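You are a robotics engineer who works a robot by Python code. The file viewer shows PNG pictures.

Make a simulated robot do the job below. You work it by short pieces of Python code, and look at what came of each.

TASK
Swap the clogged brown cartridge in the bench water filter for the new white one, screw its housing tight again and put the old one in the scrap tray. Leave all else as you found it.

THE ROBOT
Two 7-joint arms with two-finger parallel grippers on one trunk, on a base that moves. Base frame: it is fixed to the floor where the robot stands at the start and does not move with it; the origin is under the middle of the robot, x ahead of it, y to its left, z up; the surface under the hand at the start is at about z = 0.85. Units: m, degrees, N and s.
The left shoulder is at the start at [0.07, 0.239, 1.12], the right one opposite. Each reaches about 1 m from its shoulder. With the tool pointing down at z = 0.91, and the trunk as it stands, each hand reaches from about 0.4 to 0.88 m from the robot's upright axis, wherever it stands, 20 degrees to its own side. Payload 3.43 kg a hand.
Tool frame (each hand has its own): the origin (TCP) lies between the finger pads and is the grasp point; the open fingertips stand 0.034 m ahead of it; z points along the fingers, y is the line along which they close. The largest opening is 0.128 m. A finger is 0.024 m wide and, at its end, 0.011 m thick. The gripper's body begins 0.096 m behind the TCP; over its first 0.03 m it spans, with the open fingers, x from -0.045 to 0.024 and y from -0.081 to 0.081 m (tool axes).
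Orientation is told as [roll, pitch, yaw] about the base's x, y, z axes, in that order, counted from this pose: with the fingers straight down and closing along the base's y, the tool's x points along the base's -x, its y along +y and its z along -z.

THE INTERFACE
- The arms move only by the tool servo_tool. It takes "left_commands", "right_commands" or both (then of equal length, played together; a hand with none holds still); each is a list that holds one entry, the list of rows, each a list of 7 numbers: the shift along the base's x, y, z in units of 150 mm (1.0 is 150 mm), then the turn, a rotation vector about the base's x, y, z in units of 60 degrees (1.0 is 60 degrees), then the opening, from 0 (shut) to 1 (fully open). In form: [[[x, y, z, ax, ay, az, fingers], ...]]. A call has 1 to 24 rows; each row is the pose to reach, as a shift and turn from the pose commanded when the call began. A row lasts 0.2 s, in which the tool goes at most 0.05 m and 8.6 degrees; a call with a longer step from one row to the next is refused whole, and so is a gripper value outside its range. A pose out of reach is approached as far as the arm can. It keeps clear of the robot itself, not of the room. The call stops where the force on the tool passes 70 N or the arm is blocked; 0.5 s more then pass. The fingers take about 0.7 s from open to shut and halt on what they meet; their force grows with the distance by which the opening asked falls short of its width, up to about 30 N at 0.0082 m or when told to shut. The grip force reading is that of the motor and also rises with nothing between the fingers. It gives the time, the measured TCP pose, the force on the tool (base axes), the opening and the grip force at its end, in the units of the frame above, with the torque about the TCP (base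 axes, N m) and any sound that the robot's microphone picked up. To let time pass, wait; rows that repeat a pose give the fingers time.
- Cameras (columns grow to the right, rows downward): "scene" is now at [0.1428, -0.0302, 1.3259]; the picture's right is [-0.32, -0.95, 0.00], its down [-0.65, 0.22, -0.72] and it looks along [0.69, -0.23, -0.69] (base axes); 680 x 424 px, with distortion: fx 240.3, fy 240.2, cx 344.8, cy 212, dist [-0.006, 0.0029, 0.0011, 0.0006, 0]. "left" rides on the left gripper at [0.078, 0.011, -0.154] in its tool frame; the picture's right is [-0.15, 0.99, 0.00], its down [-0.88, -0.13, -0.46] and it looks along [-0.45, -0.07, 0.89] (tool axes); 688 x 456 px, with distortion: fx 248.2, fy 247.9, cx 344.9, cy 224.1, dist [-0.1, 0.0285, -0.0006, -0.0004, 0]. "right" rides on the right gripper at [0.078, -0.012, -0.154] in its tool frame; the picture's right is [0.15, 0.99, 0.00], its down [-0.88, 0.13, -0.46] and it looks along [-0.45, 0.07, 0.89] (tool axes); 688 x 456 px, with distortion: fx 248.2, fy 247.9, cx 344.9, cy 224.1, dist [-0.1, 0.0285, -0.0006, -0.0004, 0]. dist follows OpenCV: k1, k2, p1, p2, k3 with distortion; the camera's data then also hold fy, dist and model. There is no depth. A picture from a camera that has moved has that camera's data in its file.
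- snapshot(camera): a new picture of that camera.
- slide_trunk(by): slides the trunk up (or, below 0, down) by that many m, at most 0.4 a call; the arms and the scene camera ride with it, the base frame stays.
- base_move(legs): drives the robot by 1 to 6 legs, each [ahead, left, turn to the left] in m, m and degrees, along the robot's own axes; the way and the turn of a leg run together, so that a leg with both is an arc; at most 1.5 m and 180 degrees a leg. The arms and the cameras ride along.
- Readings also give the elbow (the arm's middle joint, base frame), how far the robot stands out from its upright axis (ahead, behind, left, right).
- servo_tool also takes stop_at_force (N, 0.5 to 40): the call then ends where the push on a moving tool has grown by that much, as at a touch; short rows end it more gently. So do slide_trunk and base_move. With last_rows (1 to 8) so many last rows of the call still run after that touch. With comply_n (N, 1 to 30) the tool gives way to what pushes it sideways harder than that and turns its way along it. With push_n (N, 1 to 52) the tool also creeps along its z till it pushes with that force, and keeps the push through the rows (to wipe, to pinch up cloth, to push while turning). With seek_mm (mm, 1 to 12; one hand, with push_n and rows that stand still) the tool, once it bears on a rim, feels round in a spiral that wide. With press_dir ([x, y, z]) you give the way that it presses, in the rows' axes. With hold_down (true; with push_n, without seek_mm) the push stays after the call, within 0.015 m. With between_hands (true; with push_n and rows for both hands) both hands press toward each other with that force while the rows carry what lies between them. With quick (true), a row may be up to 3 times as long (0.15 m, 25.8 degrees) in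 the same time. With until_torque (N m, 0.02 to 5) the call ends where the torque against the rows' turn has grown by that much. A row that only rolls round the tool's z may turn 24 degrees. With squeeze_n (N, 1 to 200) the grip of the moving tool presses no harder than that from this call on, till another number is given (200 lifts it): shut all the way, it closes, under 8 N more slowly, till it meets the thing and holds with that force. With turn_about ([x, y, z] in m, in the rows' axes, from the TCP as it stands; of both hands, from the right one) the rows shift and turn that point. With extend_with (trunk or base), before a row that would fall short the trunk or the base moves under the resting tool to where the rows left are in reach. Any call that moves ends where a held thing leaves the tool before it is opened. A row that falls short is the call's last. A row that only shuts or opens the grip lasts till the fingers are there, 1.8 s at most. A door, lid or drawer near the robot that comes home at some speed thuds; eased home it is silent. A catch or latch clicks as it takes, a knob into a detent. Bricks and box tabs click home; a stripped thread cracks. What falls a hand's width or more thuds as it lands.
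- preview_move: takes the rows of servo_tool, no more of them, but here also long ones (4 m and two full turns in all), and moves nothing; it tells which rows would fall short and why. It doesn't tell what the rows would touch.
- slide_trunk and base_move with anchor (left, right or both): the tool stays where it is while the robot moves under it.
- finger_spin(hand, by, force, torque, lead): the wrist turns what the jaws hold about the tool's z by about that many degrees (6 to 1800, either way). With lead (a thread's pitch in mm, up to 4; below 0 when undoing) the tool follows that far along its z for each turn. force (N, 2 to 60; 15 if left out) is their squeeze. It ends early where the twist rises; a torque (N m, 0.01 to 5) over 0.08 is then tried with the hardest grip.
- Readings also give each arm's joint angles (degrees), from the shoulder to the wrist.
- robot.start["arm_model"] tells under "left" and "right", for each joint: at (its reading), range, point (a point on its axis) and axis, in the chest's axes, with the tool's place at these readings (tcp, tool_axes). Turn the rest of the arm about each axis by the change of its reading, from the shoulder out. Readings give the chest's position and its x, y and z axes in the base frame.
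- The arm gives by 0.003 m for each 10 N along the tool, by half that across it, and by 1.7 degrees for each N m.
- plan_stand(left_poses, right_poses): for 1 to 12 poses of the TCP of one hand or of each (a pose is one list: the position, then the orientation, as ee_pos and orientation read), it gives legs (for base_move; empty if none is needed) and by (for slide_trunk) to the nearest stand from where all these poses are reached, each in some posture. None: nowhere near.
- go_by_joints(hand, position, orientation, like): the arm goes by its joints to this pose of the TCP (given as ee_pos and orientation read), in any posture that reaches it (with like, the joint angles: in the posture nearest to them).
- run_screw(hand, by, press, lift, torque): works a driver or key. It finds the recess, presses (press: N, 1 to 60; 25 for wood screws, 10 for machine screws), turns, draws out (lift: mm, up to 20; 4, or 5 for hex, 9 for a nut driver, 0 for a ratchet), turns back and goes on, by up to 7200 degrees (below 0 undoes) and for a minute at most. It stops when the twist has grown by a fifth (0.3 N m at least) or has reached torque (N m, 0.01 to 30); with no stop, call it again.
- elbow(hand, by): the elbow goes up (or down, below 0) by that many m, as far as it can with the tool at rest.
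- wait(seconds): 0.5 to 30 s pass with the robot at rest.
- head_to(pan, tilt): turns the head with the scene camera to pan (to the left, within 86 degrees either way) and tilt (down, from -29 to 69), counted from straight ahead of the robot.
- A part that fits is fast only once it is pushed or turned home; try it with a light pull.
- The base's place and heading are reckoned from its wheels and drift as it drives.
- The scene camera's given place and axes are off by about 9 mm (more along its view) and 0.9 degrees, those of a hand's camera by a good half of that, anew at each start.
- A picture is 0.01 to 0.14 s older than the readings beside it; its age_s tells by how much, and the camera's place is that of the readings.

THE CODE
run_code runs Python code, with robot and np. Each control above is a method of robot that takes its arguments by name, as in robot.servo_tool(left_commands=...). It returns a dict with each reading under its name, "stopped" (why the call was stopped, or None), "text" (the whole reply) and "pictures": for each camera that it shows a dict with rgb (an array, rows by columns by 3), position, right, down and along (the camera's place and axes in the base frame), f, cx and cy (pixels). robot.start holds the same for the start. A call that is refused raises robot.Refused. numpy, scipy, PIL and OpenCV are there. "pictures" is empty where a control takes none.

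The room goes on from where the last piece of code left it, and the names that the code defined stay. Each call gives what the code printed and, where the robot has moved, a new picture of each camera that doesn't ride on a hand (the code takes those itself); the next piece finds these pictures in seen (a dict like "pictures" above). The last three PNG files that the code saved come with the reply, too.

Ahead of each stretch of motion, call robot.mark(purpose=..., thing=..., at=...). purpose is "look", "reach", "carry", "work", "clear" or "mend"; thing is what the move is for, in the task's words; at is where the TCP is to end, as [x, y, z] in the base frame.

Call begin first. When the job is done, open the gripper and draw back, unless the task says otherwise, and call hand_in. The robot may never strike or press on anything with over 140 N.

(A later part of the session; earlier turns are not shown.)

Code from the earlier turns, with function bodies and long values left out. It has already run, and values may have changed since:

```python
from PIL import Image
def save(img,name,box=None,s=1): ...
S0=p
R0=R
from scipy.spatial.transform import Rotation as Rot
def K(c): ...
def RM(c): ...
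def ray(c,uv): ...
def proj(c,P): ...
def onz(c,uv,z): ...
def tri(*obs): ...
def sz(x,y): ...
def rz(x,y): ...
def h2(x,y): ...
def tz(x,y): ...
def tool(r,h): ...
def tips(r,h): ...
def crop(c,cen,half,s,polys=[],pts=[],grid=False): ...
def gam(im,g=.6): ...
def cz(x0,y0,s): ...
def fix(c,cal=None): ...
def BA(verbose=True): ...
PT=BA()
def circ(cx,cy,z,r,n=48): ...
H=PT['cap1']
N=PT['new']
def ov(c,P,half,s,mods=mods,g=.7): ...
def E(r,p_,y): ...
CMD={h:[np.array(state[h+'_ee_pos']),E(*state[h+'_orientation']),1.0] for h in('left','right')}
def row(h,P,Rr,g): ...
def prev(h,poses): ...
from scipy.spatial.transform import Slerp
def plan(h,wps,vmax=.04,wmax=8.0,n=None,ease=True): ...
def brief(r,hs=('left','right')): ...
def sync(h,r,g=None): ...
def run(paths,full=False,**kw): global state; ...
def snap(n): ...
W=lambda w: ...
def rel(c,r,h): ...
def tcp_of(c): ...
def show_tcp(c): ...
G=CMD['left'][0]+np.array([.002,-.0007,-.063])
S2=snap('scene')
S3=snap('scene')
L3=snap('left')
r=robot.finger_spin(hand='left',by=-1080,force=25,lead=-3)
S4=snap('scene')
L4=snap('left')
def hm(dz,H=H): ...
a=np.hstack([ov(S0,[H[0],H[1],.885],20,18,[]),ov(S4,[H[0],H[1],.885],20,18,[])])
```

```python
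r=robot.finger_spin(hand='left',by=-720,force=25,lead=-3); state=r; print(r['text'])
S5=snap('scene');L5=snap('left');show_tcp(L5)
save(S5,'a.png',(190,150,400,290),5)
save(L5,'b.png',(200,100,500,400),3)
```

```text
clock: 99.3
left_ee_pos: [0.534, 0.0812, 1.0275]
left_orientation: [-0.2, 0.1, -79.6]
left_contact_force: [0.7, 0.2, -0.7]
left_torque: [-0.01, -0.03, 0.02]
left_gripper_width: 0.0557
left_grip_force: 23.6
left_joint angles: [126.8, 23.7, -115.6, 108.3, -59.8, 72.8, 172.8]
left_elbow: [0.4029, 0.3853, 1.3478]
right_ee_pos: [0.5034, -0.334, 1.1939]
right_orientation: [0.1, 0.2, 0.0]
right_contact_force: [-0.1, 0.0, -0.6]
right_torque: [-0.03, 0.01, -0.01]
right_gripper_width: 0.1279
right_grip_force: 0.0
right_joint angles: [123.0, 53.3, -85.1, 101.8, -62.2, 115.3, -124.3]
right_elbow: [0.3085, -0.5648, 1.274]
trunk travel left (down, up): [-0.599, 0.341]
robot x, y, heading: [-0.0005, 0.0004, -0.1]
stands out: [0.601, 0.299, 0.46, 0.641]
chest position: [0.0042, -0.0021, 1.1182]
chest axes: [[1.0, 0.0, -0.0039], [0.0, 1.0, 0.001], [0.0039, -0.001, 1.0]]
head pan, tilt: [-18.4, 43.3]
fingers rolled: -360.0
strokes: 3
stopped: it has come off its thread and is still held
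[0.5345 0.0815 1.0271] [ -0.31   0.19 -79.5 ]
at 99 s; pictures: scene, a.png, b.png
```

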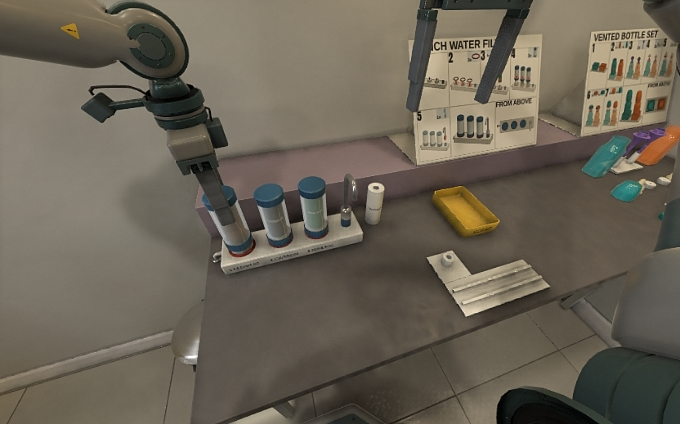

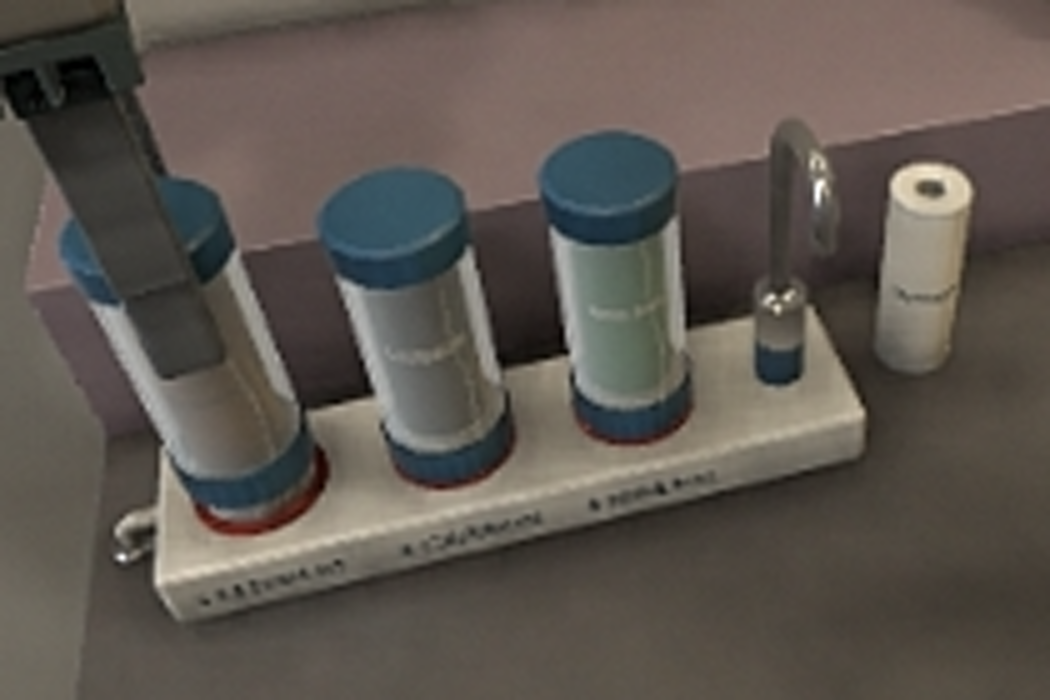

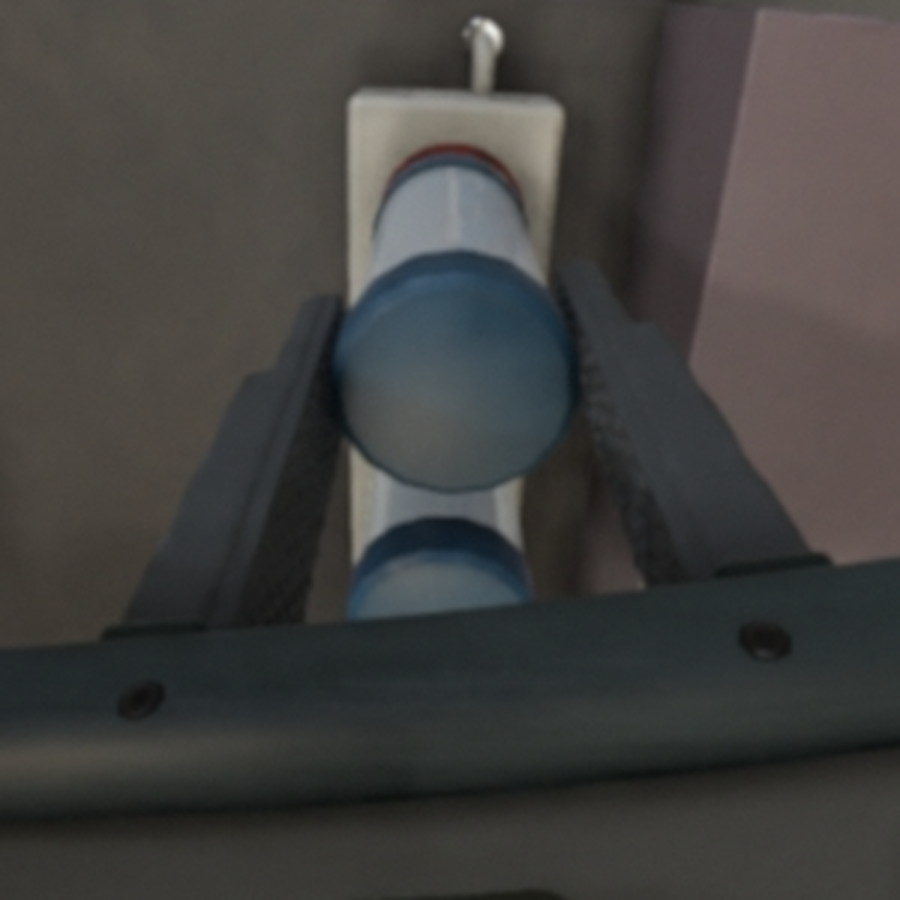

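```python
sync('left',r,0.0)
HOFF=[CMD['left'][0].copy(),CMD['left'][1]]
x,y,z=HOFF[0]
lp=[((x,y,z+.135),E(0,0,-85),0.),((x,y+.23,z+.14),E(0,0,-85),0.)]
prev('left',[(a,b) for a,b,_ in lp])
TI=E(0,-45,0)
def roll(a): return TI*E(0,0,-a)
rp=[((.52,-.12,1.15),E(0,-22,0)),((.462,.081,1.045),TI),((.518,.081,.984),TI),((.518,.081,1.04),TI),((.52,.081,1.15),TI)]
prev('right',rp)
rp2=rp+[((.53,-.1,1.15),roll(50)),((.53,-.28,1.13),roll(110)),((.48,-.485,.98),roll(180)),((.47,-.485,.888),roll(180))]
prev('right',rp2)
print(robot.plan_stand(right_poses=[[.518,.081,.984,0,-45,0]])['text'])
```

```text
every row is in reach
every row is in reach
right hand would fall short: row 6, 7, 8, 9 (row 6: the arm would meet the other arm; short by 0.138 m and 39.0 degrees; another posture of the arm reaches the last pose; with extend_with the robot looks for a place from which the rows are in reach)
legs: []
by: 0.0
at 99 s; pictures: scene
```

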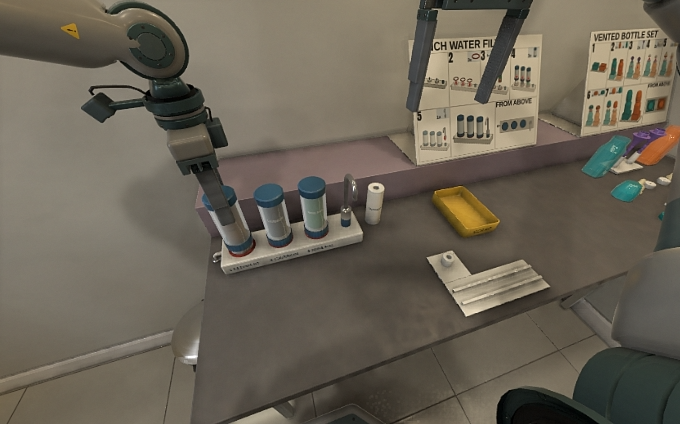

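```python
robot.mark(purpose='carry',thing='housing (lift it off and hold it aside)',at=[x,y+.22,z+.14])
pth=plan('left',[((x,y,z+.135),E(0,0,-85),0.)],vmax=.02)
pth=pth[:-2]+[(np.array([x,y,z+.132]),E(0,0,-85),0.)]
pth+=[(np.array([x,y+dy,z+dz]),E(0,0,-85),0.) for dy,dz in[(.005,.14),(.03,.143),(.07,.143),(.11,.143),(.15,.143),(.185,.143),(.21,.143),(.22,.143)]]
r=run({'left':pth},full=True)
S6=snap('scene');L6=snap('left');R6=snap('right')
save(S6,'a.png',(190,150,400,290),5)
save(L6,'b.png',None,2)
prev('right',rp2)
```

```text
clock: 103.4
left_ee_pos: [0.5341, 0.3017, 1.1697]
left_orientation: [0.0, -0.1, -84.6]
left_contact_force: [0.5, 0.2, -0.9]
left_torque: [-0.01, 0.0, -0.02]
left_gripper_width: 0.0558
left_grip_force: 30.1
left_joint angles: [137.7, 47.2, -113.0, 100.1, -57.2, 98.2, 144.1]
left_elbow: [0.2895, 0.5323, 1.3412]
right_ee_pos: [0.5, -0.3337, 1.1943]
right_orientation: [0.0, 0.2, 0.0]
right_contact_force: [-0.2, 0.6, 0.7]
right_torque: [0.01, -0.03, 0.0]
right_gripper_width: 0.1279
right_grip_force: 0.1
right_joint angles: [122.9, 53.3, -85.1, 101.8, -62.3, 115.3, -124.3]
right_elbow: [0.3085, -0.5648, 1.274]
left joints allow a turn about the tool's z of: [320.0, -30.0]
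trunk travel left (down, up): [-0.599, 0.341]
robot x, y, heading: [-0.0005, 0.0004, -0.1]
stands out: [0.6, 0.299, 0.617, 0.64]
chest position: [0.0041, -0.0005, 1.119]
chest axes: [[1.0, 0.0001, -0.0036], [-0.0001, 1.0, 0.0001], [0.0036, -0.0001, 1.0]]
head pan, tilt: [-18.4, 43.3]
every row is in reach
at 103 s; pictures: scene, a.png, b.png
```

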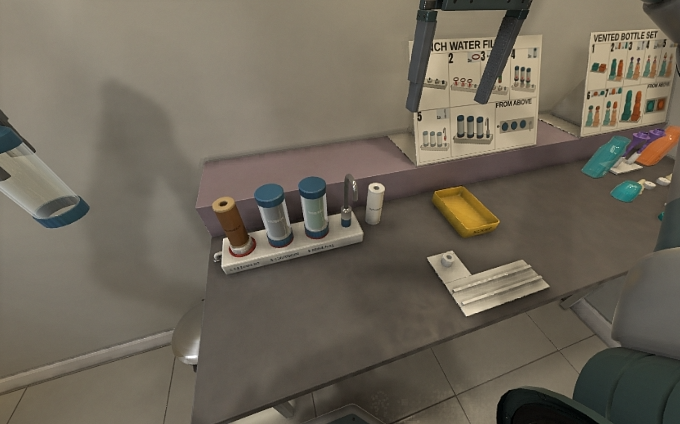

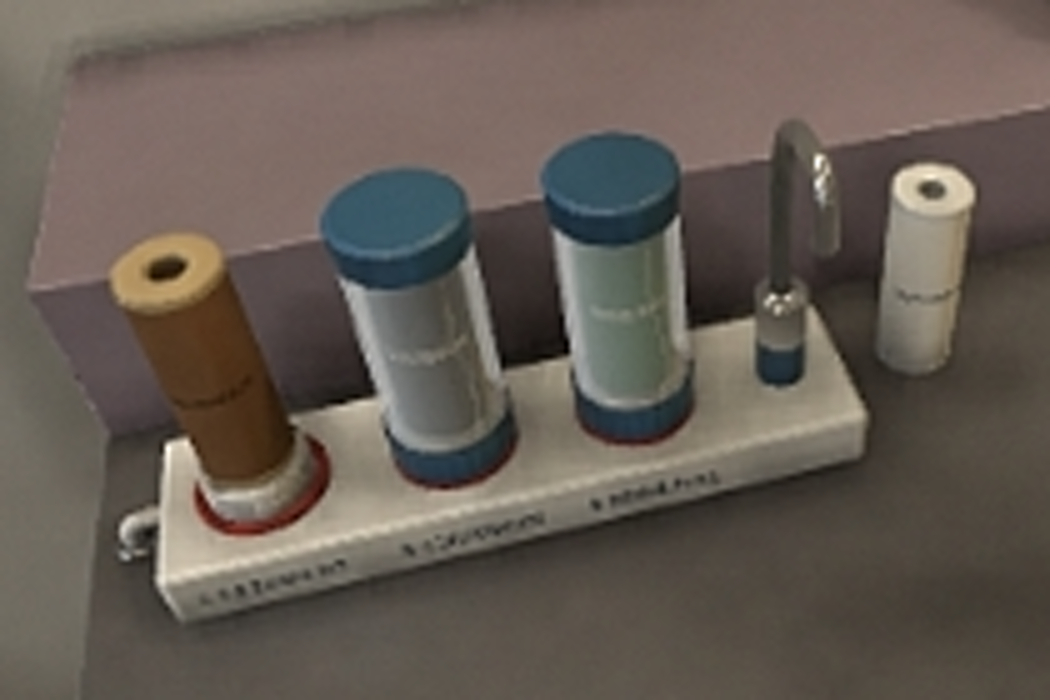

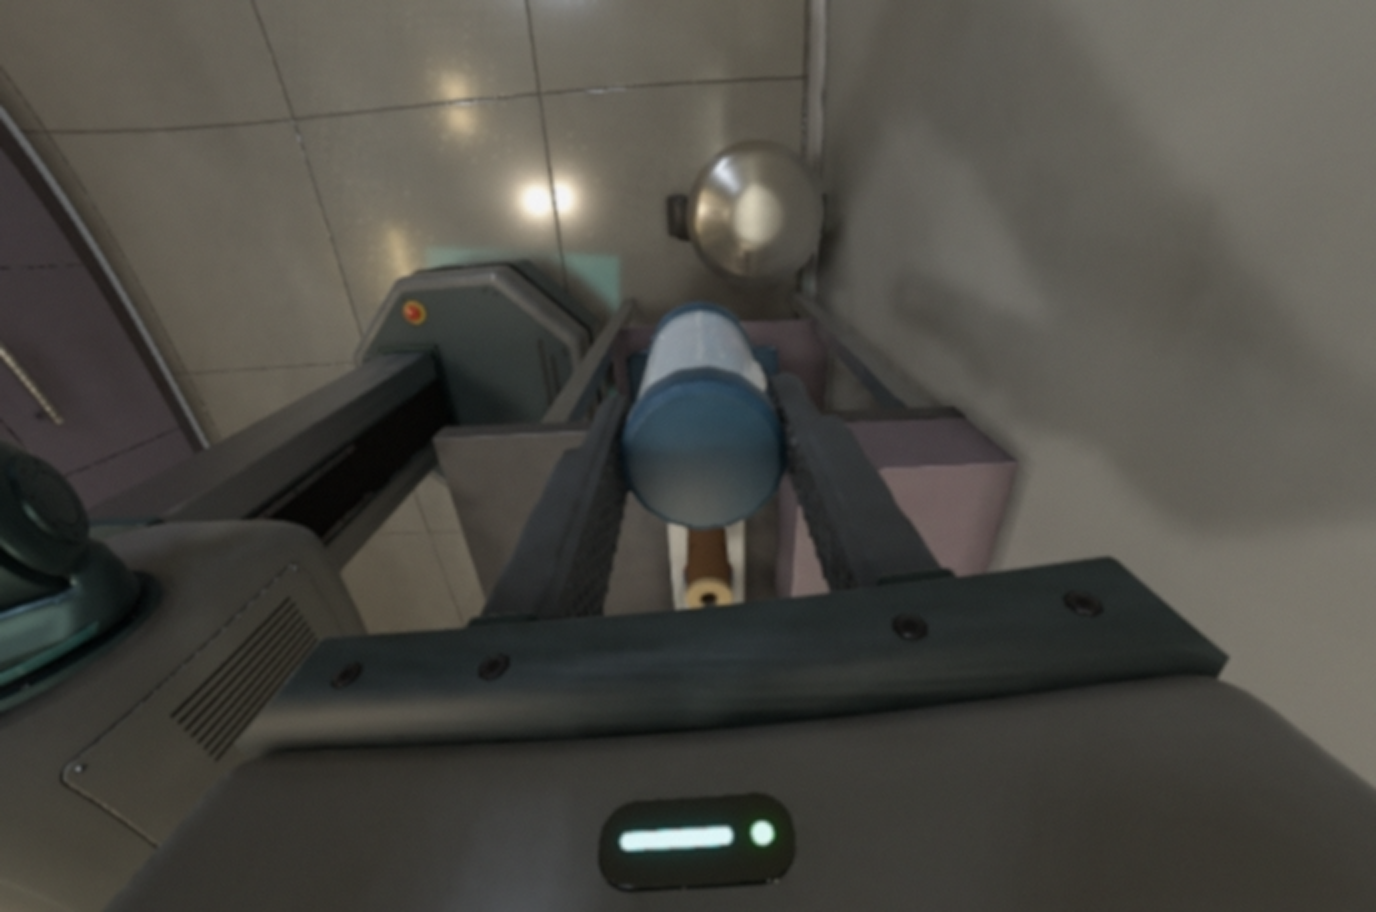

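```python
print(tri((fix(S6),sz(167,269)),(fix(L6),h2(709,599))))
for zz in(1.0,1.005,1.01): print(onz(fix(S6),sz(167,269),zz))
robot.mark(purpose='reach',thing='old brown cartridge',at=[.518,.081,.984])
r=run({'right':plan('right',[((.505,-.12,1.14),E(0,-22,0),W(.09)),((.462,.081,1.045),TI,W(.06))])},full=True)
R7=snap('right');S7=snap('scene');show_tcp(R7)
def cm(cx,cy,zt): return [circ(cx,cy,zt,.02),circ(cx,cy,zt,.007),circ(cx,cy,zt-.108,.02)]
F=fix(R7);T=tips(r,'right')
Image.fromarray(gam(crop(F,(344,200),200,3,[proj(F,m) for m in cm(.532,.081,1.005)+[circ(*PT['cap2'],.0275),T[1],T[-1]]]),.7)).save('a.png')
```

```text
(array([0.5331, 0.0816, 1.0115]), [np.float64(0.5), np.float64(0.5)])
[0.54718742 0.08613522 1.        ]
[0.5407669  0.08423739 1.005     ]
[0.53434638 0.08233956 1.01      ]
clock: 107.8
left_ee_pos: [0.5336, 0.3019, 1.1692]
left_orientation: [0.0, -0.2, -84.6]
left_contact_force: [0.4, 0.3, -1.3]
left_torque: [0.01, 0.04, -0.02]
left_gripper_width: 0.0558
left_grip_force: 29.6
left_joint angles: [137.8, 47.0, -112.9, 100.1, -57.1, 98.2, 144.3]
left_elbow: [0.2897, 0.5324, 1.3425]
right_ee_pos: [0.4595, 0.0814, 1.0463]
right_orientation: [0.0, -45.1, 0.2]
right_contact_force: [-0.9, 0.2, 0.2]
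right_torque: [-0.02, 0.0, -0.01]
right_gripper_width: 0.06
right_grip_force: 0.1
right_joint angles: [126.5, -1.9, -99.6, 129.0, -102.8, 88.3, -48.3]
right_elbow: [0.4153, -0.1937, 1.3687]
right joints allow a turn about the tool's z of: [230.0, -120.0]
trunk travel left (down, up): [-0.599, 0.341]
robot x, y, heading: [-0.0005, 0.0004, -0.1]
stands out: [0.6, 0.299, 0.618, 0.299]
chest position: [0.0045, 0.0017, 1.1175]
chest axes: [[1.0, 0.0, -0.0035], [0.0, 1.0, -0.0016], [0.0035, 0.0016, 1.0]]
head pan, tilt: [-18.4, 43.3]
[0.4607 0.0812 1.0475] [ -0.26 -44.95   0.29]
at 108 s; pictures: scene, a.png
```

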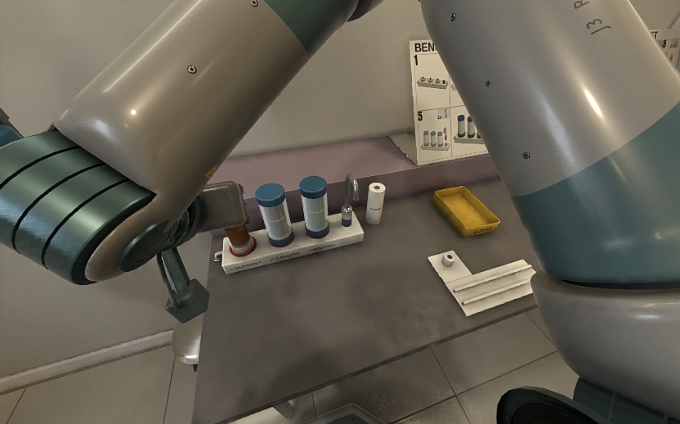

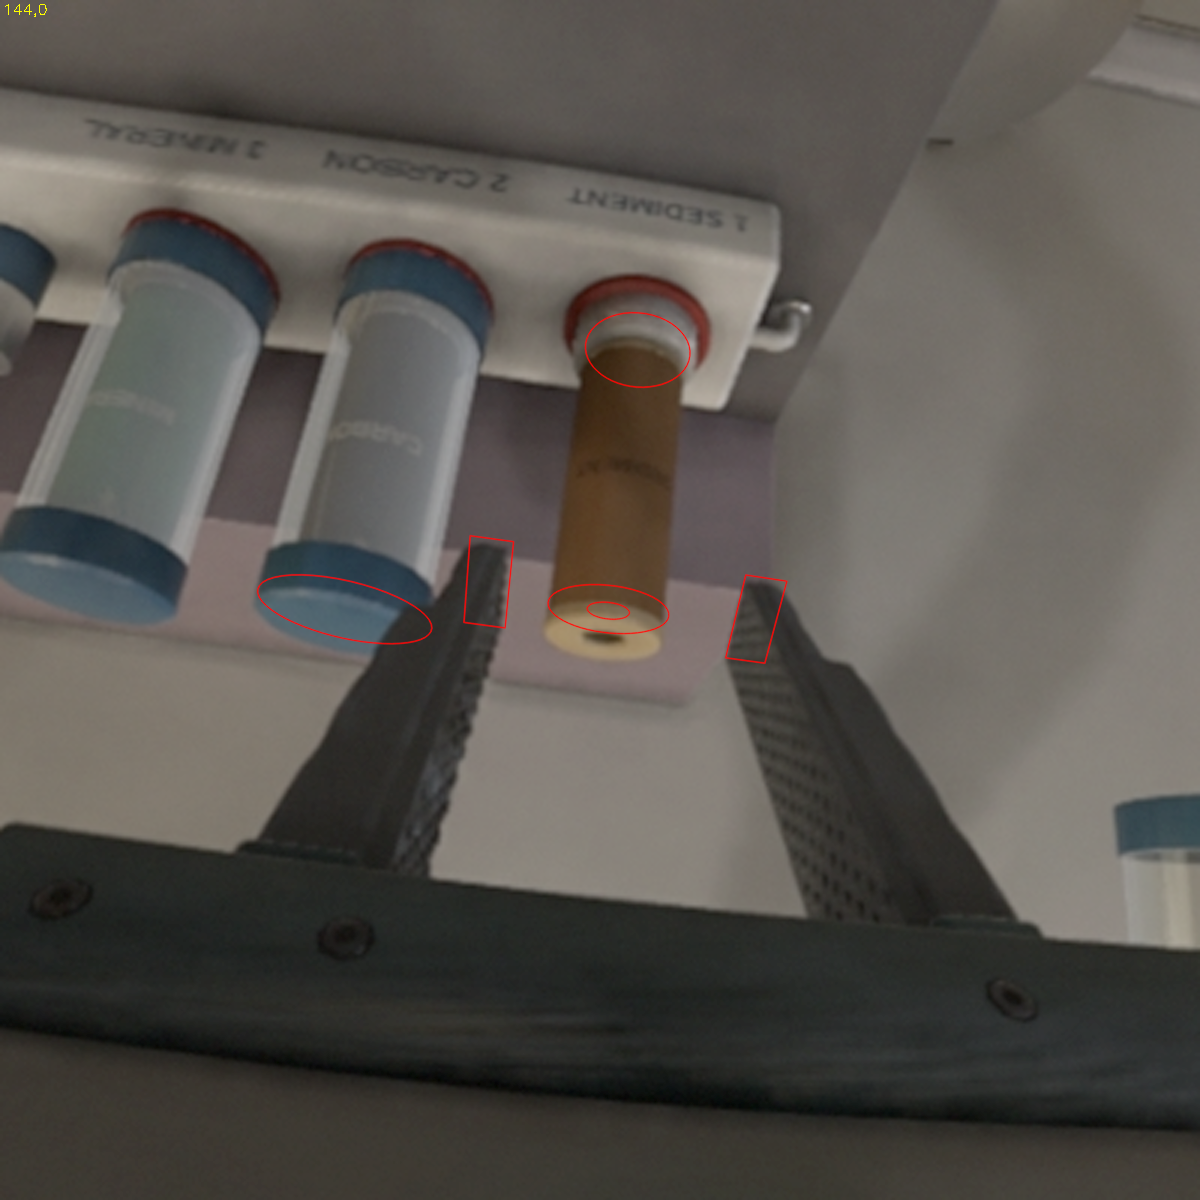

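```python
f7=cz(144,0,3)
C,e=tri((fix(S6),sz(167,269)),(fix(L6),h2(709,599)),(fix(R7),f7(603,637))); print(C,e)
o,d=ray(fix(R7),f7(603,637)); Cr=o+d*(C[0]-o[0])/d[0]; print(Cr)
Pn,_=tcp_of(R7)
goal=np.array([C[0]-.014,Cr[1],Cr[2]-.04+.014])
GR=CMD['right'][0]+goal-Pn; print(goal,GR)
pth=plan('right',[(GR,TI,W(.056))],vmax=.025)+[(GR,TI,0.)]
r=run({'right':pth},squeeze_n=25)
R8=snap('right');show_tcp(R8)
F=fix(R8)
Image.fromarray(gam(crop(F,(344,200),200,3,[proj(F,m) for m in cm(*Cr)]),.7)).save('a.png')
```

```text
[0.5331 0.0813 1.0126] [np.float64(1.4), np.float64(0.6), np.float64(1.6)]
[0.5331     0.08049497 1.01411987]
[0.5191     0.08049497 0.98811987] [0.52035362 0.08025417 0.98562094]
t 110.2 stopped: None
right [0.5176, 0.0794, 0.9862] [-0.2, -44.9, 0.0] F [-0.2, -1.2, 0.2] T [0.0, 0.02, -0.01] w 0.0383 g 18.1 q [119.2, -1.2, -108.1, 124.3, -113.1, 85.0, -51.0]
[0.5187 0.0795 0.9874] [-2.100e-01 -4.473e+01  2.000e-02]
at 110 s; pictures: scene, a.png
```

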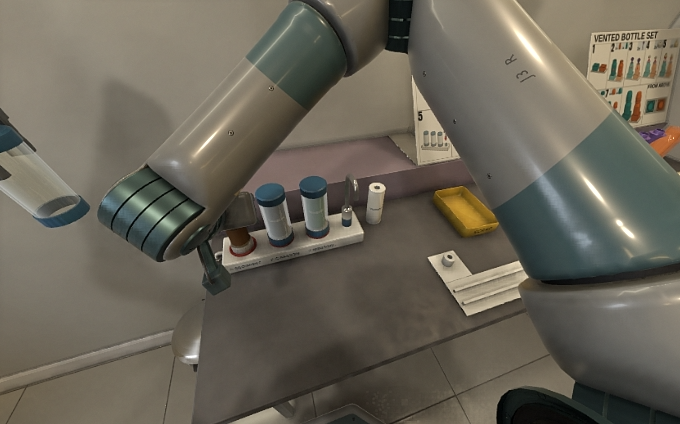

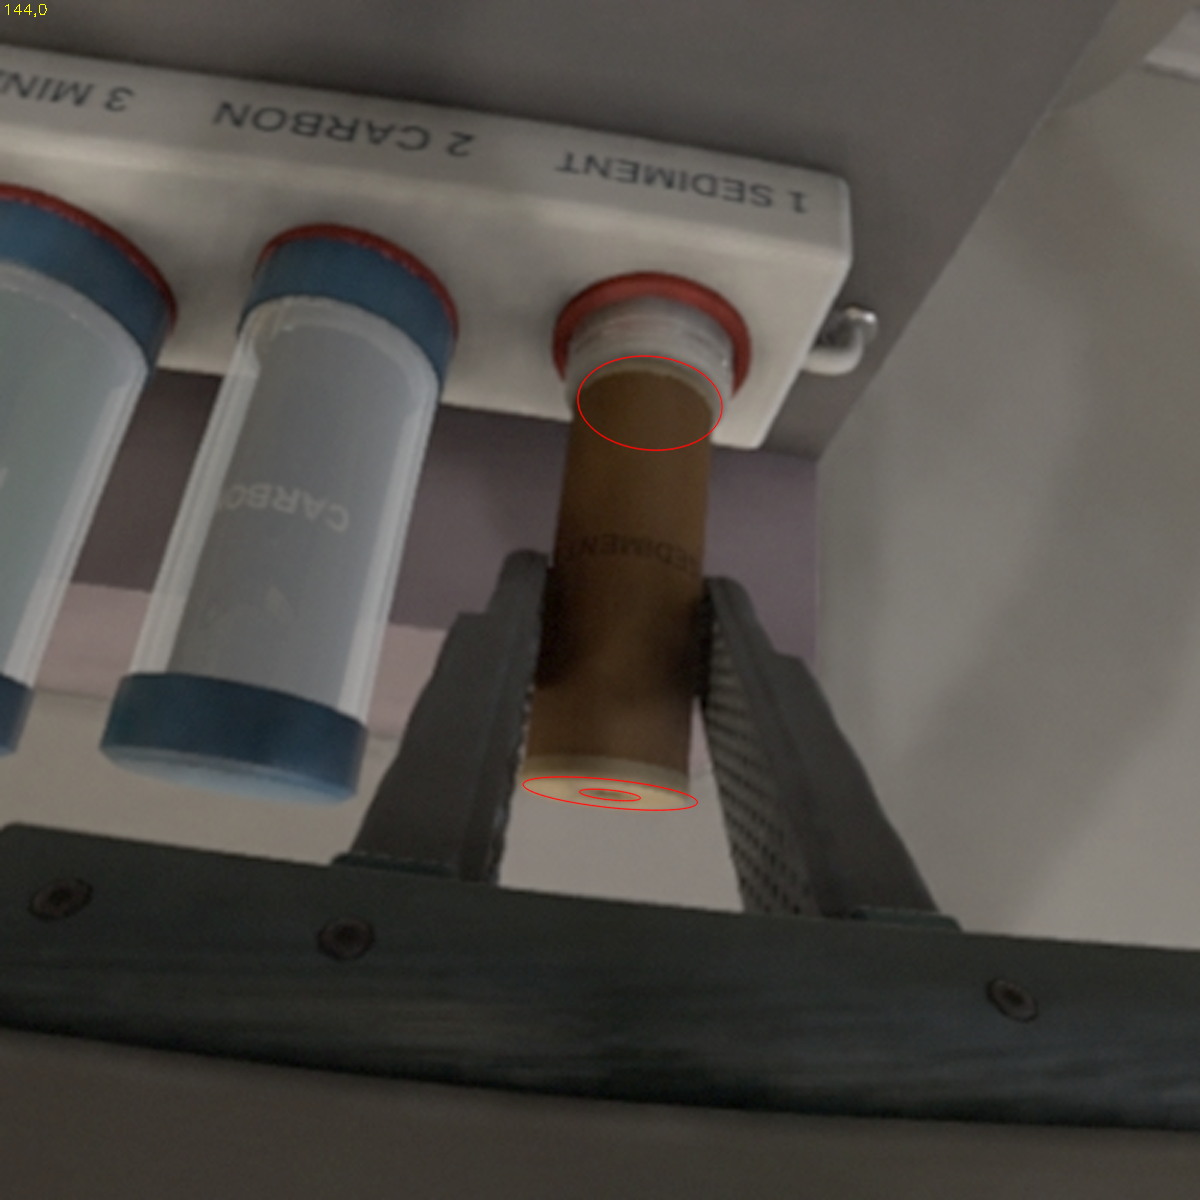

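```python
robot.mark(purpose='carry',thing='old brown cartridge (off the spigot, to the scrap tray)',at=[.48,-.485,.888])
pth=[(GR+[0,0,dz],TI,0.) for dz in(.002,.005,.009,.014,.02,.028,.04,.056,.07,.078)]
r=run({'right':pth},squeeze_n=30,full=True)
R9=snap('right');S9=snap('scene');show_tcp(R9)
F=fix(R9)
Image.fromarray(gam(crop(F,(344,200),200,3,[]),.7)).save('a.png')
save(S9,'b.png',(190,170,330,290),7)
```

```text
clock: 112.7
left_ee_pos: [0.5338, 0.302, 1.1692]
left_orientation: [0.0, -0.2, -84.6]
left_contact_force: [-0.1, -0.8, -1.3]
left_torque: [-0.03, -0.02, 0.0]
left_gripper_width: 0.0558
left_grip_force: 29.9
left_joint angles: [137.8, 47.1, -112.9, 100.2, -57.1, 98.1, 144.3]
left_elbow: [0.2901, 0.535, 1.3403]
right_ee_pos: [0.5173, 0.0791, 1.0648]
right_orientation: [0.0, -45.2, 0.0]
right_contact_force: [0.4, 0.4, -0.4]
right_torque: [0.02, 0.02, -0.03]
right_gripper_width: 0.0381
right_grip_force: 29.6
right_joint angles: [126.0, 2.2, -101.9, 122.0, -104.6, 84.7, -58.4]
right_elbow: [0.4225, -0.2269, 1.3654]
right joints allow a turn about the tool's z of: [240.0, -110.0]
trunk travel left (down, up): [-0.599, 0.341]
robot x, y, heading: [-0.0005, 0.0004, -0.1]
stands out: [0.6, 0.299, 0.619, 0.304]
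chest position: [0.0039, 0.0027, 1.1177]
chest axes: [[1.0, 0.0, -0.0038], [0.0, 1.0, -0.0016], [0.0038, 0.0016, 1.0]]
head pan, tilt: [-18.4, 43.3]
[0.5181 0.0799 1.0651] [-5.0e-02 -4.5e+01 -3.0e-02]
at 113 s; pictures: scene, a.png, b.png
```

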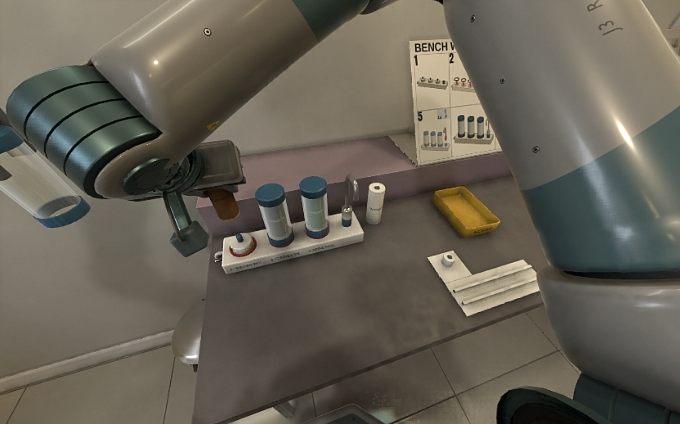

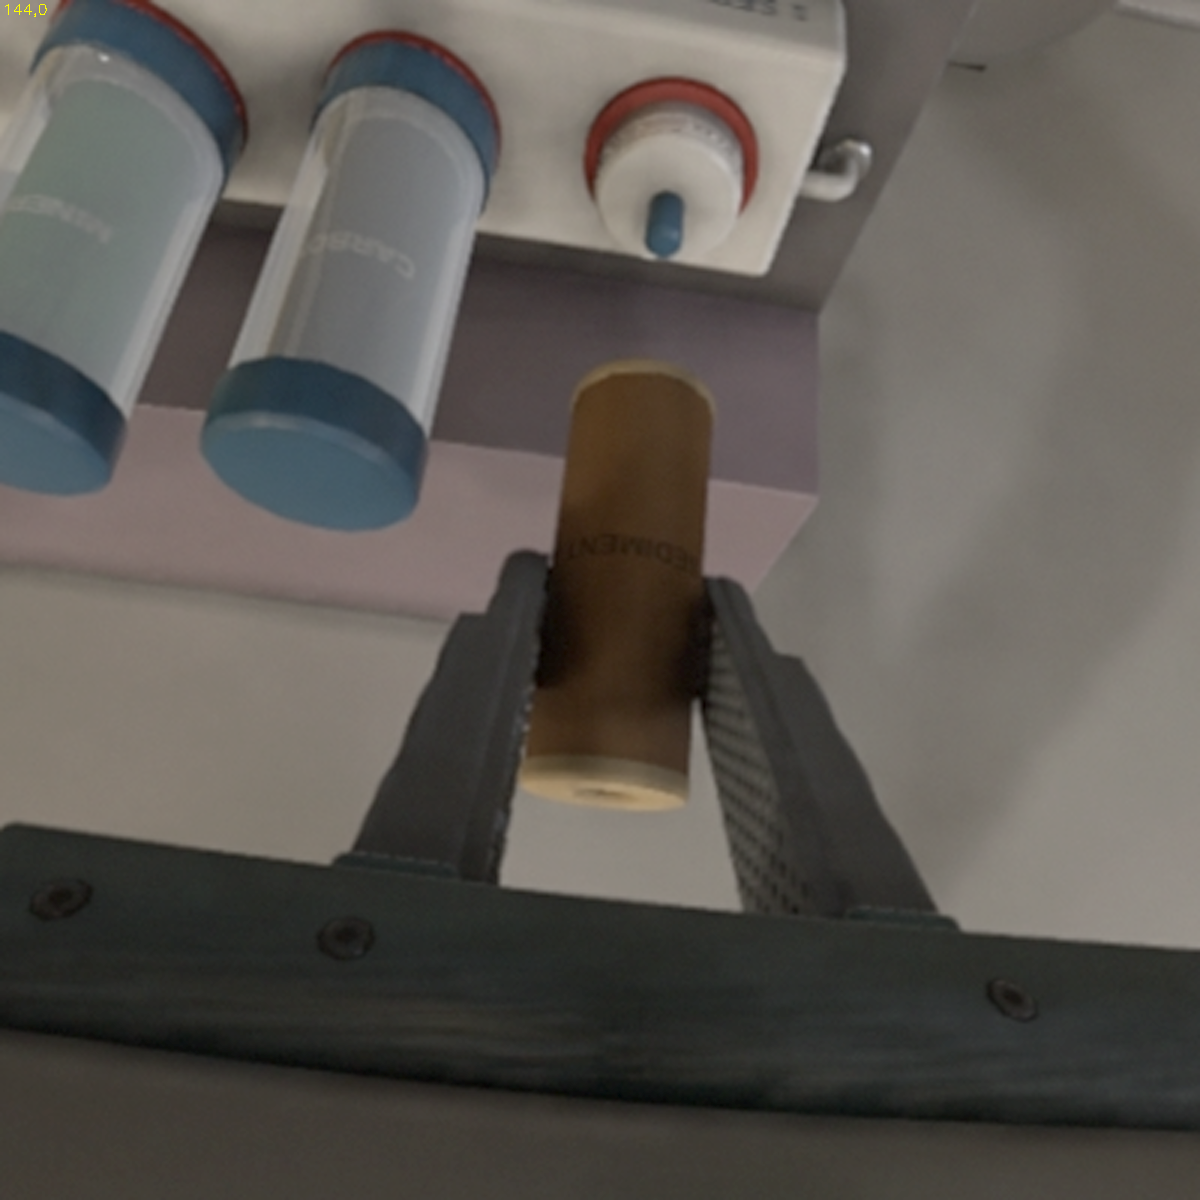

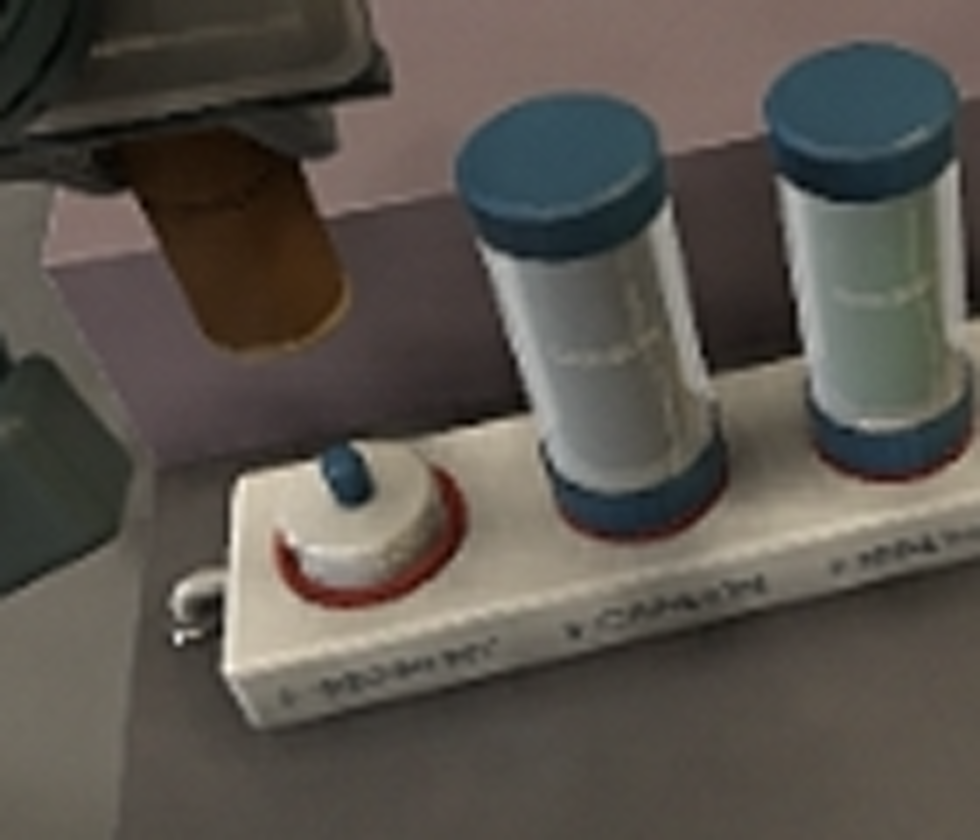

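```python
wp=[((.52,.07,1.14),roll(12),0.),((.525,-.1,1.155),roll(58),0.),((.52,-.28,1.13),roll(112),0.),((.485,-.46,1.02),roll(168),0.),((.475,-.484,.935),roll(180),0.)]
pth=plan('right',wp,wmax=8.3); print(len(pth))
pv=prev('right',[(a,b) for a,b,_ in wp])
if 'every row' in pv['text']:
    r=run({'right':pth},full=True)
    R10=snap('right');S10=snap('scene');show_tcp(R10)
    F=fix(R10)
    Image.fromarray(gam(crop(F,(344,200),200,3,[proj(F,np.array([PT[k] for k in('t1','t2','t4','t3')]))]),.7)).save('a.png')
    save(S10,'b.png',(400,140,560,280),6)
```

```text
25
every row is in reach
clock: 119.5
left_ee_pos: [0.5324, 0.3017, 1.1696]
left_orientation: [0.0, -0.1, -84.6]
left_contact_force: [0.7, 0.3, -0.5]
left_torque: [-0.03, -0.01, 0.01]
left_gripper_width: 0.0558
left_grip_force: 29.3
left_joint angles: [138.2, 46.8, -113.7, 99.7, -56.8, 97.9, 143.8]
left_elbow: [0.2902, 0.5295, 1.3412]
right_ee_pos: [0.4731, -0.4837, 0.9366]
right_orientation: [-0.3, 44.7, 179.9]
right_contact_force: [-0.1, -0.6, -0.9]
right_torque: [-0.01, 0.03, -0.02]
right_gripper_width: 0.0381
right_grip_force: 29.3
right_joint angles: [111.1, 102.0, -109.9, 139.3, -122.3, 59.3, 45.4]
right_elbow: [0.0192, -0.6629, 1.0862]
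right joints allow a turn about the tool's z of: [130.0, -220.0]
trunk travel left (down, up): [-0.599, 0.341]
robot x, y, heading: [-0.0005, 0.0004, -0.1]
stands out: [0.6, 0.299, 0.614, 0.742]
chest position: [0.0033, -0.0017, 1.1159]
chest axes: [[1.0, 0.0, -0.0025], [0.0, 1.0, 0.0008], [0.0025, -0.0008, 1.0]]
head pan, tilt: [-18.4, 43.3]
[ 0.4726 -0.4841  0.9343] [ -0.49  44.84 179.87]
at 120 s; pictures: scene, a.png, b.png
```

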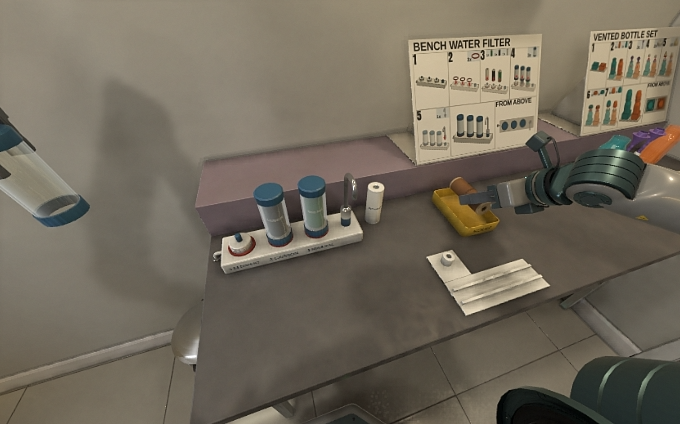

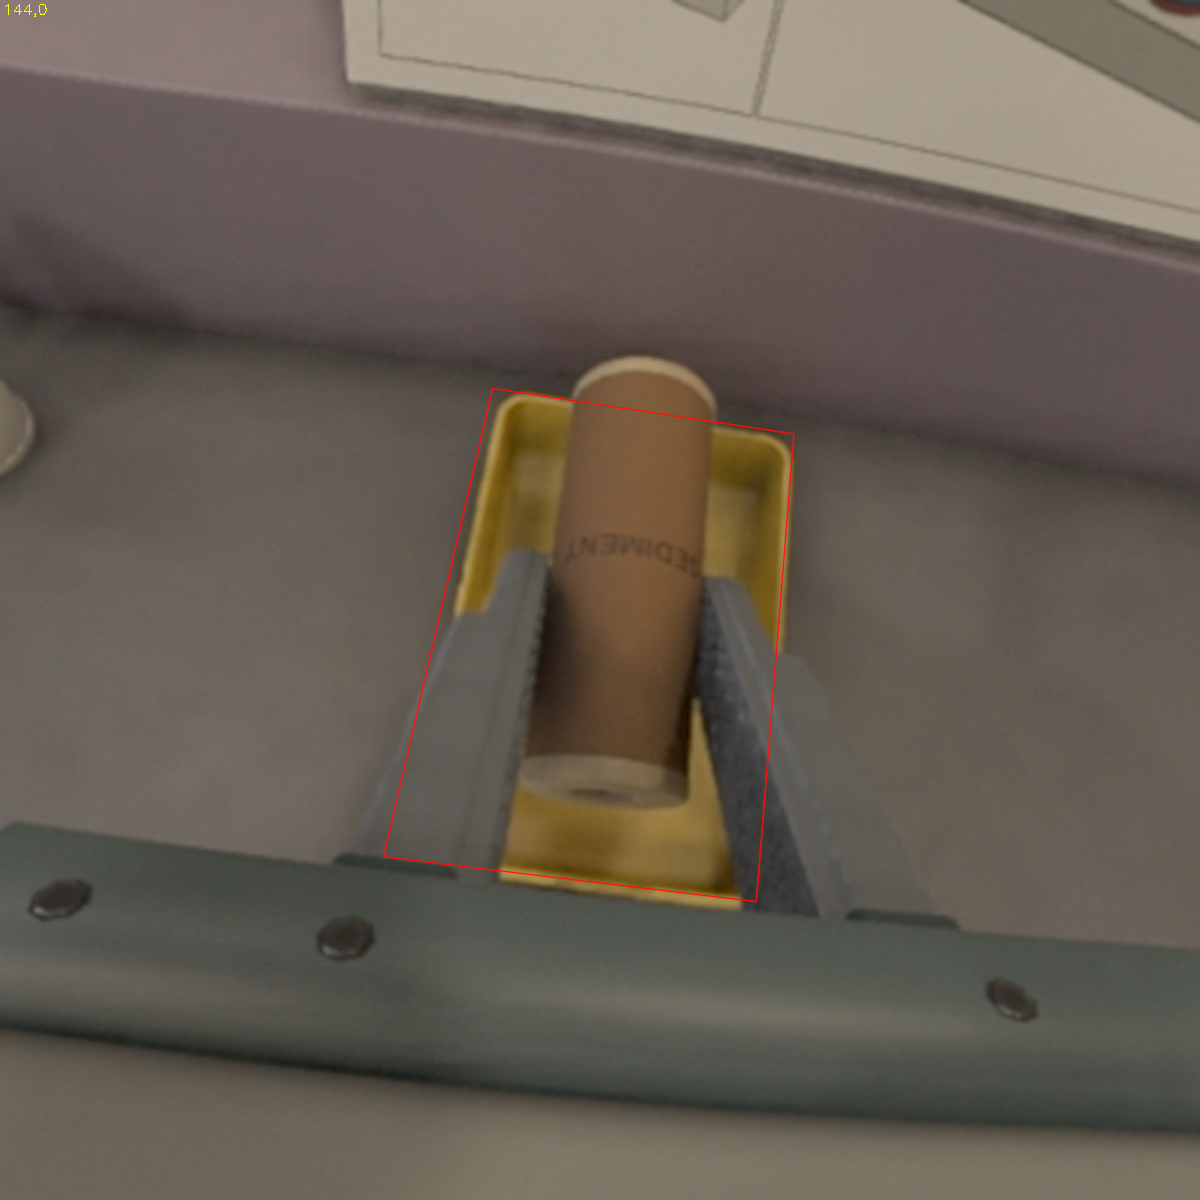

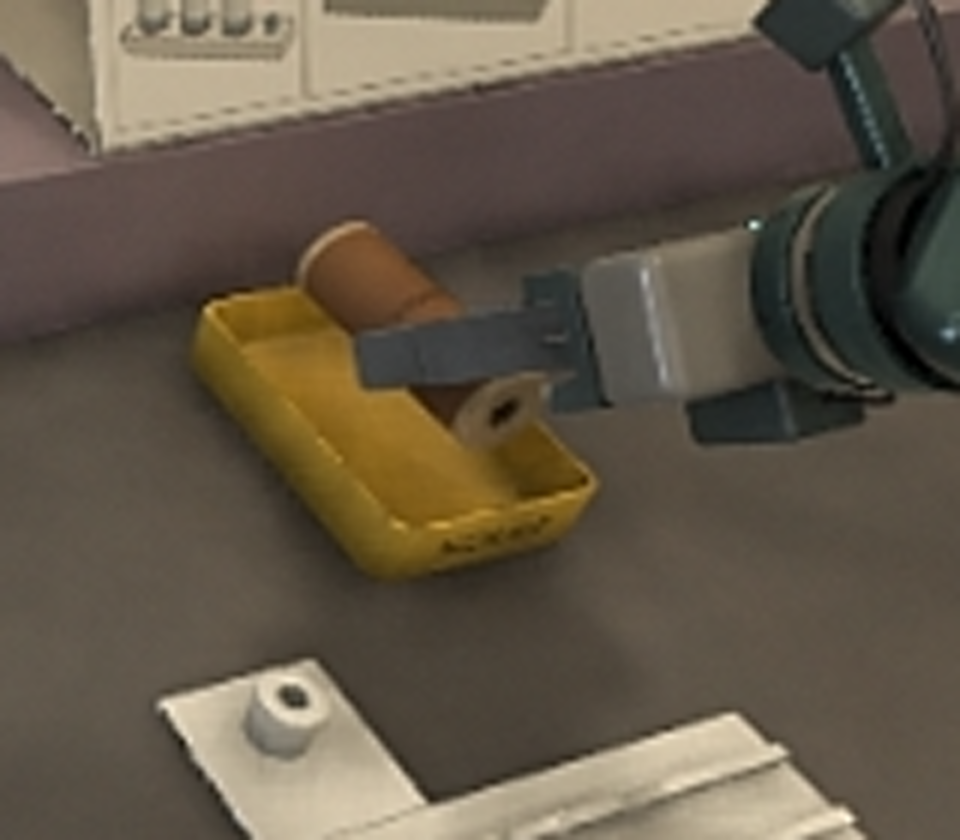

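```python
P=CMD['right'][0].copy(); RL=roll(180)
pth=[(P+[0,0,-dz],RL,0.) for dz in(.012,.026,.036)]
r=run({'right':pth})
pth=[(P+[0,0,-dz],RL,0.) for dz in np.arange(.039,.0581,.003)]
r=run({'right':pth},stop_at_force=3)
R11=snap('right');S11=snap('scene');show_tcp(R11)
save(S11,'b.png',(400,140,560,280),6)
print('shelf',onz(fix(S0),sz(900,140),.944),onz(fix(S0),sz(1090,101),.944),onz(fix(R0),h2(780,449),.944))
print('tap top',tri((fix(S0),sz(795,128)),(fix(R0),rz(560,345))),'spout',tri((fix(S0),sz(826,250)),(fix(R0),rz(568,158))))
```

```text
t 120.6 stopped: None
right [0.472, -0.4851, 0.9006] [-0.3, 44.7, 179.9] F [-0.3, -0.2, -0.4] T [-0.02, 0.03, 0.0] w 0.0381 g 30.2 q [107.8, 101.9, -114.6, 138.7, -129.6, 54.3, 48.7]
t 122.3 stopped: stopped in row 6 (right hand): the force on the tool changed by as much as was asked; the commanded pose now lies on the row's line, as far along as the tool got
right [0.4746, -0.4848, 0.8909] [-0.3, 44.7, 180.0] F [0.3, -0.1, -0.2] T [0.0, 0.02, 0.0] w 0.0381 g 29.7 q [106.7, 101.5, -115.7, 138.2, -131.7, 52.7, 49.8]
[ 0.4728 -0.4849  0.8883] [ -0.43  44.78 179.89]
shelf [ 0.61745847 -0.25295829  0.944     ] [ 0.62165513 -0.36605097  0.944     ] [ 0.62073127 -0.23922228  0.944     ]
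tap top (array([ 0.523, -0.162,  1.034]), [np.float64(0.5), np.float64(0.5)]) spout (array([ 0.4787, -0.1618,  1.0055]), [np.float64(0.4), np.float64(0.4)])
at 122 s; pictures: scene, b.png
```

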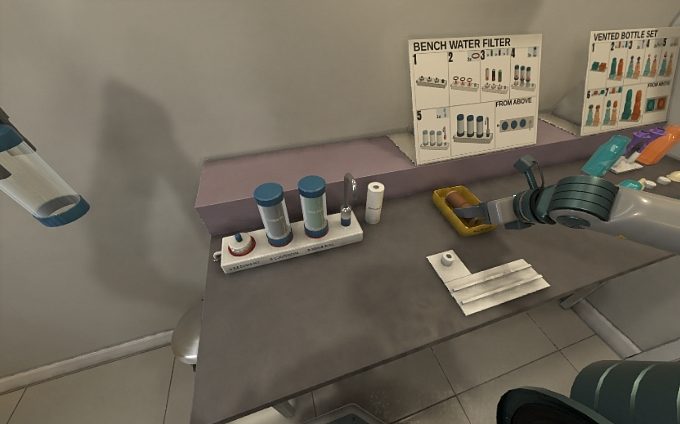

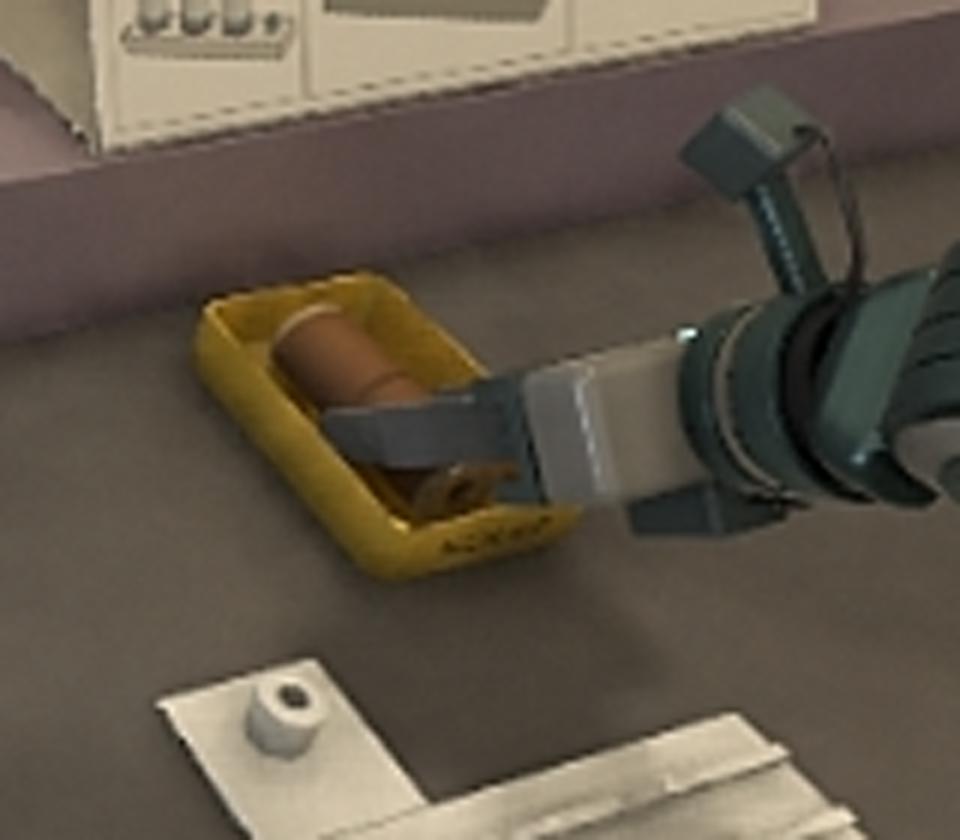

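```python
print('poster corner',onz(fix(S0),(417,166),.944))
P=CMD['right'][0].copy(); CMD['right'][1]=RL
V=E(0,0,-90)
wp=[(P+[-.008,0,.06],RL,W(.054)),((.50,-.37,1.03),Slerp([0,1],Rot.concatenate([RL,V]))(.55),W(.06)),((N[0],N[1],1.02),V,W(.062))]
pv=prev('right',[(a,b) for a,b,_ in wp]+[((N[0],N[1],.943),V),((N[0],N[1],1.16),V),((.533,.081,1.15),V),((.533,.081,.995),V)])
if 'every row' in pv['text']:
    robot.mark(purpose='clear',thing='old brown cartridge in the scrap tray',at=list(P+[-.008,0,.06]))
    pth=[(P,RL,W(.052)),(P+[0,0,.002],RL,W(.052)),(P+[-.002,0,.015],RL,W(.052)),(P+[-.005,0,.04],RL,W(.052))]
    r=run({'right':pth})
    robot.mark(purpose='reach',thing='new white cartridge',at=[N[0],N[1],.943])
    wp[0]=(P+[-.003,.012,.075],Slerp([0,1],Rot.concatenate([RL,V]))(.08),W(.056))
    r=run({'right':plan('right',wp)},full=True)
    R12=snap('right');S12=snap('scene');show_tcp(R12)
    F=fix(R12);T=tips(r,'right')
    Image.fromarray(gam(crop(F,(344,200),200,3,[proj(F,m) for m in cm(*N)+[T[1],T[-1]]]),.7)).save('a.png')
    save(S12,'b.png',(330,130,530,270),5)
```

```text
poster corner [ 0.63109502 -0.40036924  0.944     ]
every row is in reach
t 124.0 stopped: None
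right [0.4672, -0.4831, 0.9307] [-0.1, 45.1, -179.9] F [-1.1, 0.0, -1.2] T [-0.01, -0.02, -0.02] w 0.0521 g 0.1 q [107.9, 102.7, -108.6, 140.0, -124.2, 57.8, 46.2]
clock: 127.6
left_ee_pos: [0.5328, 0.3022, 1.1706]
left_orientation: [0.0, -0.1, -84.6]
left_contact_force: [0.4, 0.4, -1.6]
left_torque: [-0.02, 0.02, -0.01]
left_gripper_width: 0.0558
left_grip_force: 29.6
left_joint angles: [138.4, 47.0, -113.6, 100.0, -56.8, 98.0, 143.9]
left_elbow: [0.2887, 0.532, 1.3448]
right_ee_pos: [0.5542, -0.242, 1.0183]
right_orientation: [0.0, -0.2, -89.8]
right_contact_force: [1.0, 0.4, 0.3]
right_torque: [-0.02, -0.02, 0.03]
right_gripper_width: 0.0614
right_grip_force: 0.0
right_joint angles: [112.2, 46.2, -98.0, 109.7, -73.1, 92.6, -27.4]
right_elbow: [0.3695, -0.5274, 1.2337]
right joints allow a turn about the tool's z of: [210.0, -140.0]
trunk travel left (down, up): [-0.597, 0.343]
robot x, y, heading: [-0.0005, 0.0004, -0.1]
stands out: [0.619, 0.299, 0.616, 0.6]
chest position: [0.0043, 0.0012, 1.1165]
chest axes: [[1.0, 0.0, -0.0038], [0.0, 1.0, -0.0001], [0.0038, 0.0001, 1.0]]
head pan, tilt: [-18.4, 43.3]
[ 0.5549 -0.2427  1.0191] [-1.600e-01  6.000e-02 -8.979e+01]
at 128 s; pictures: scene, a.png, b.png
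```

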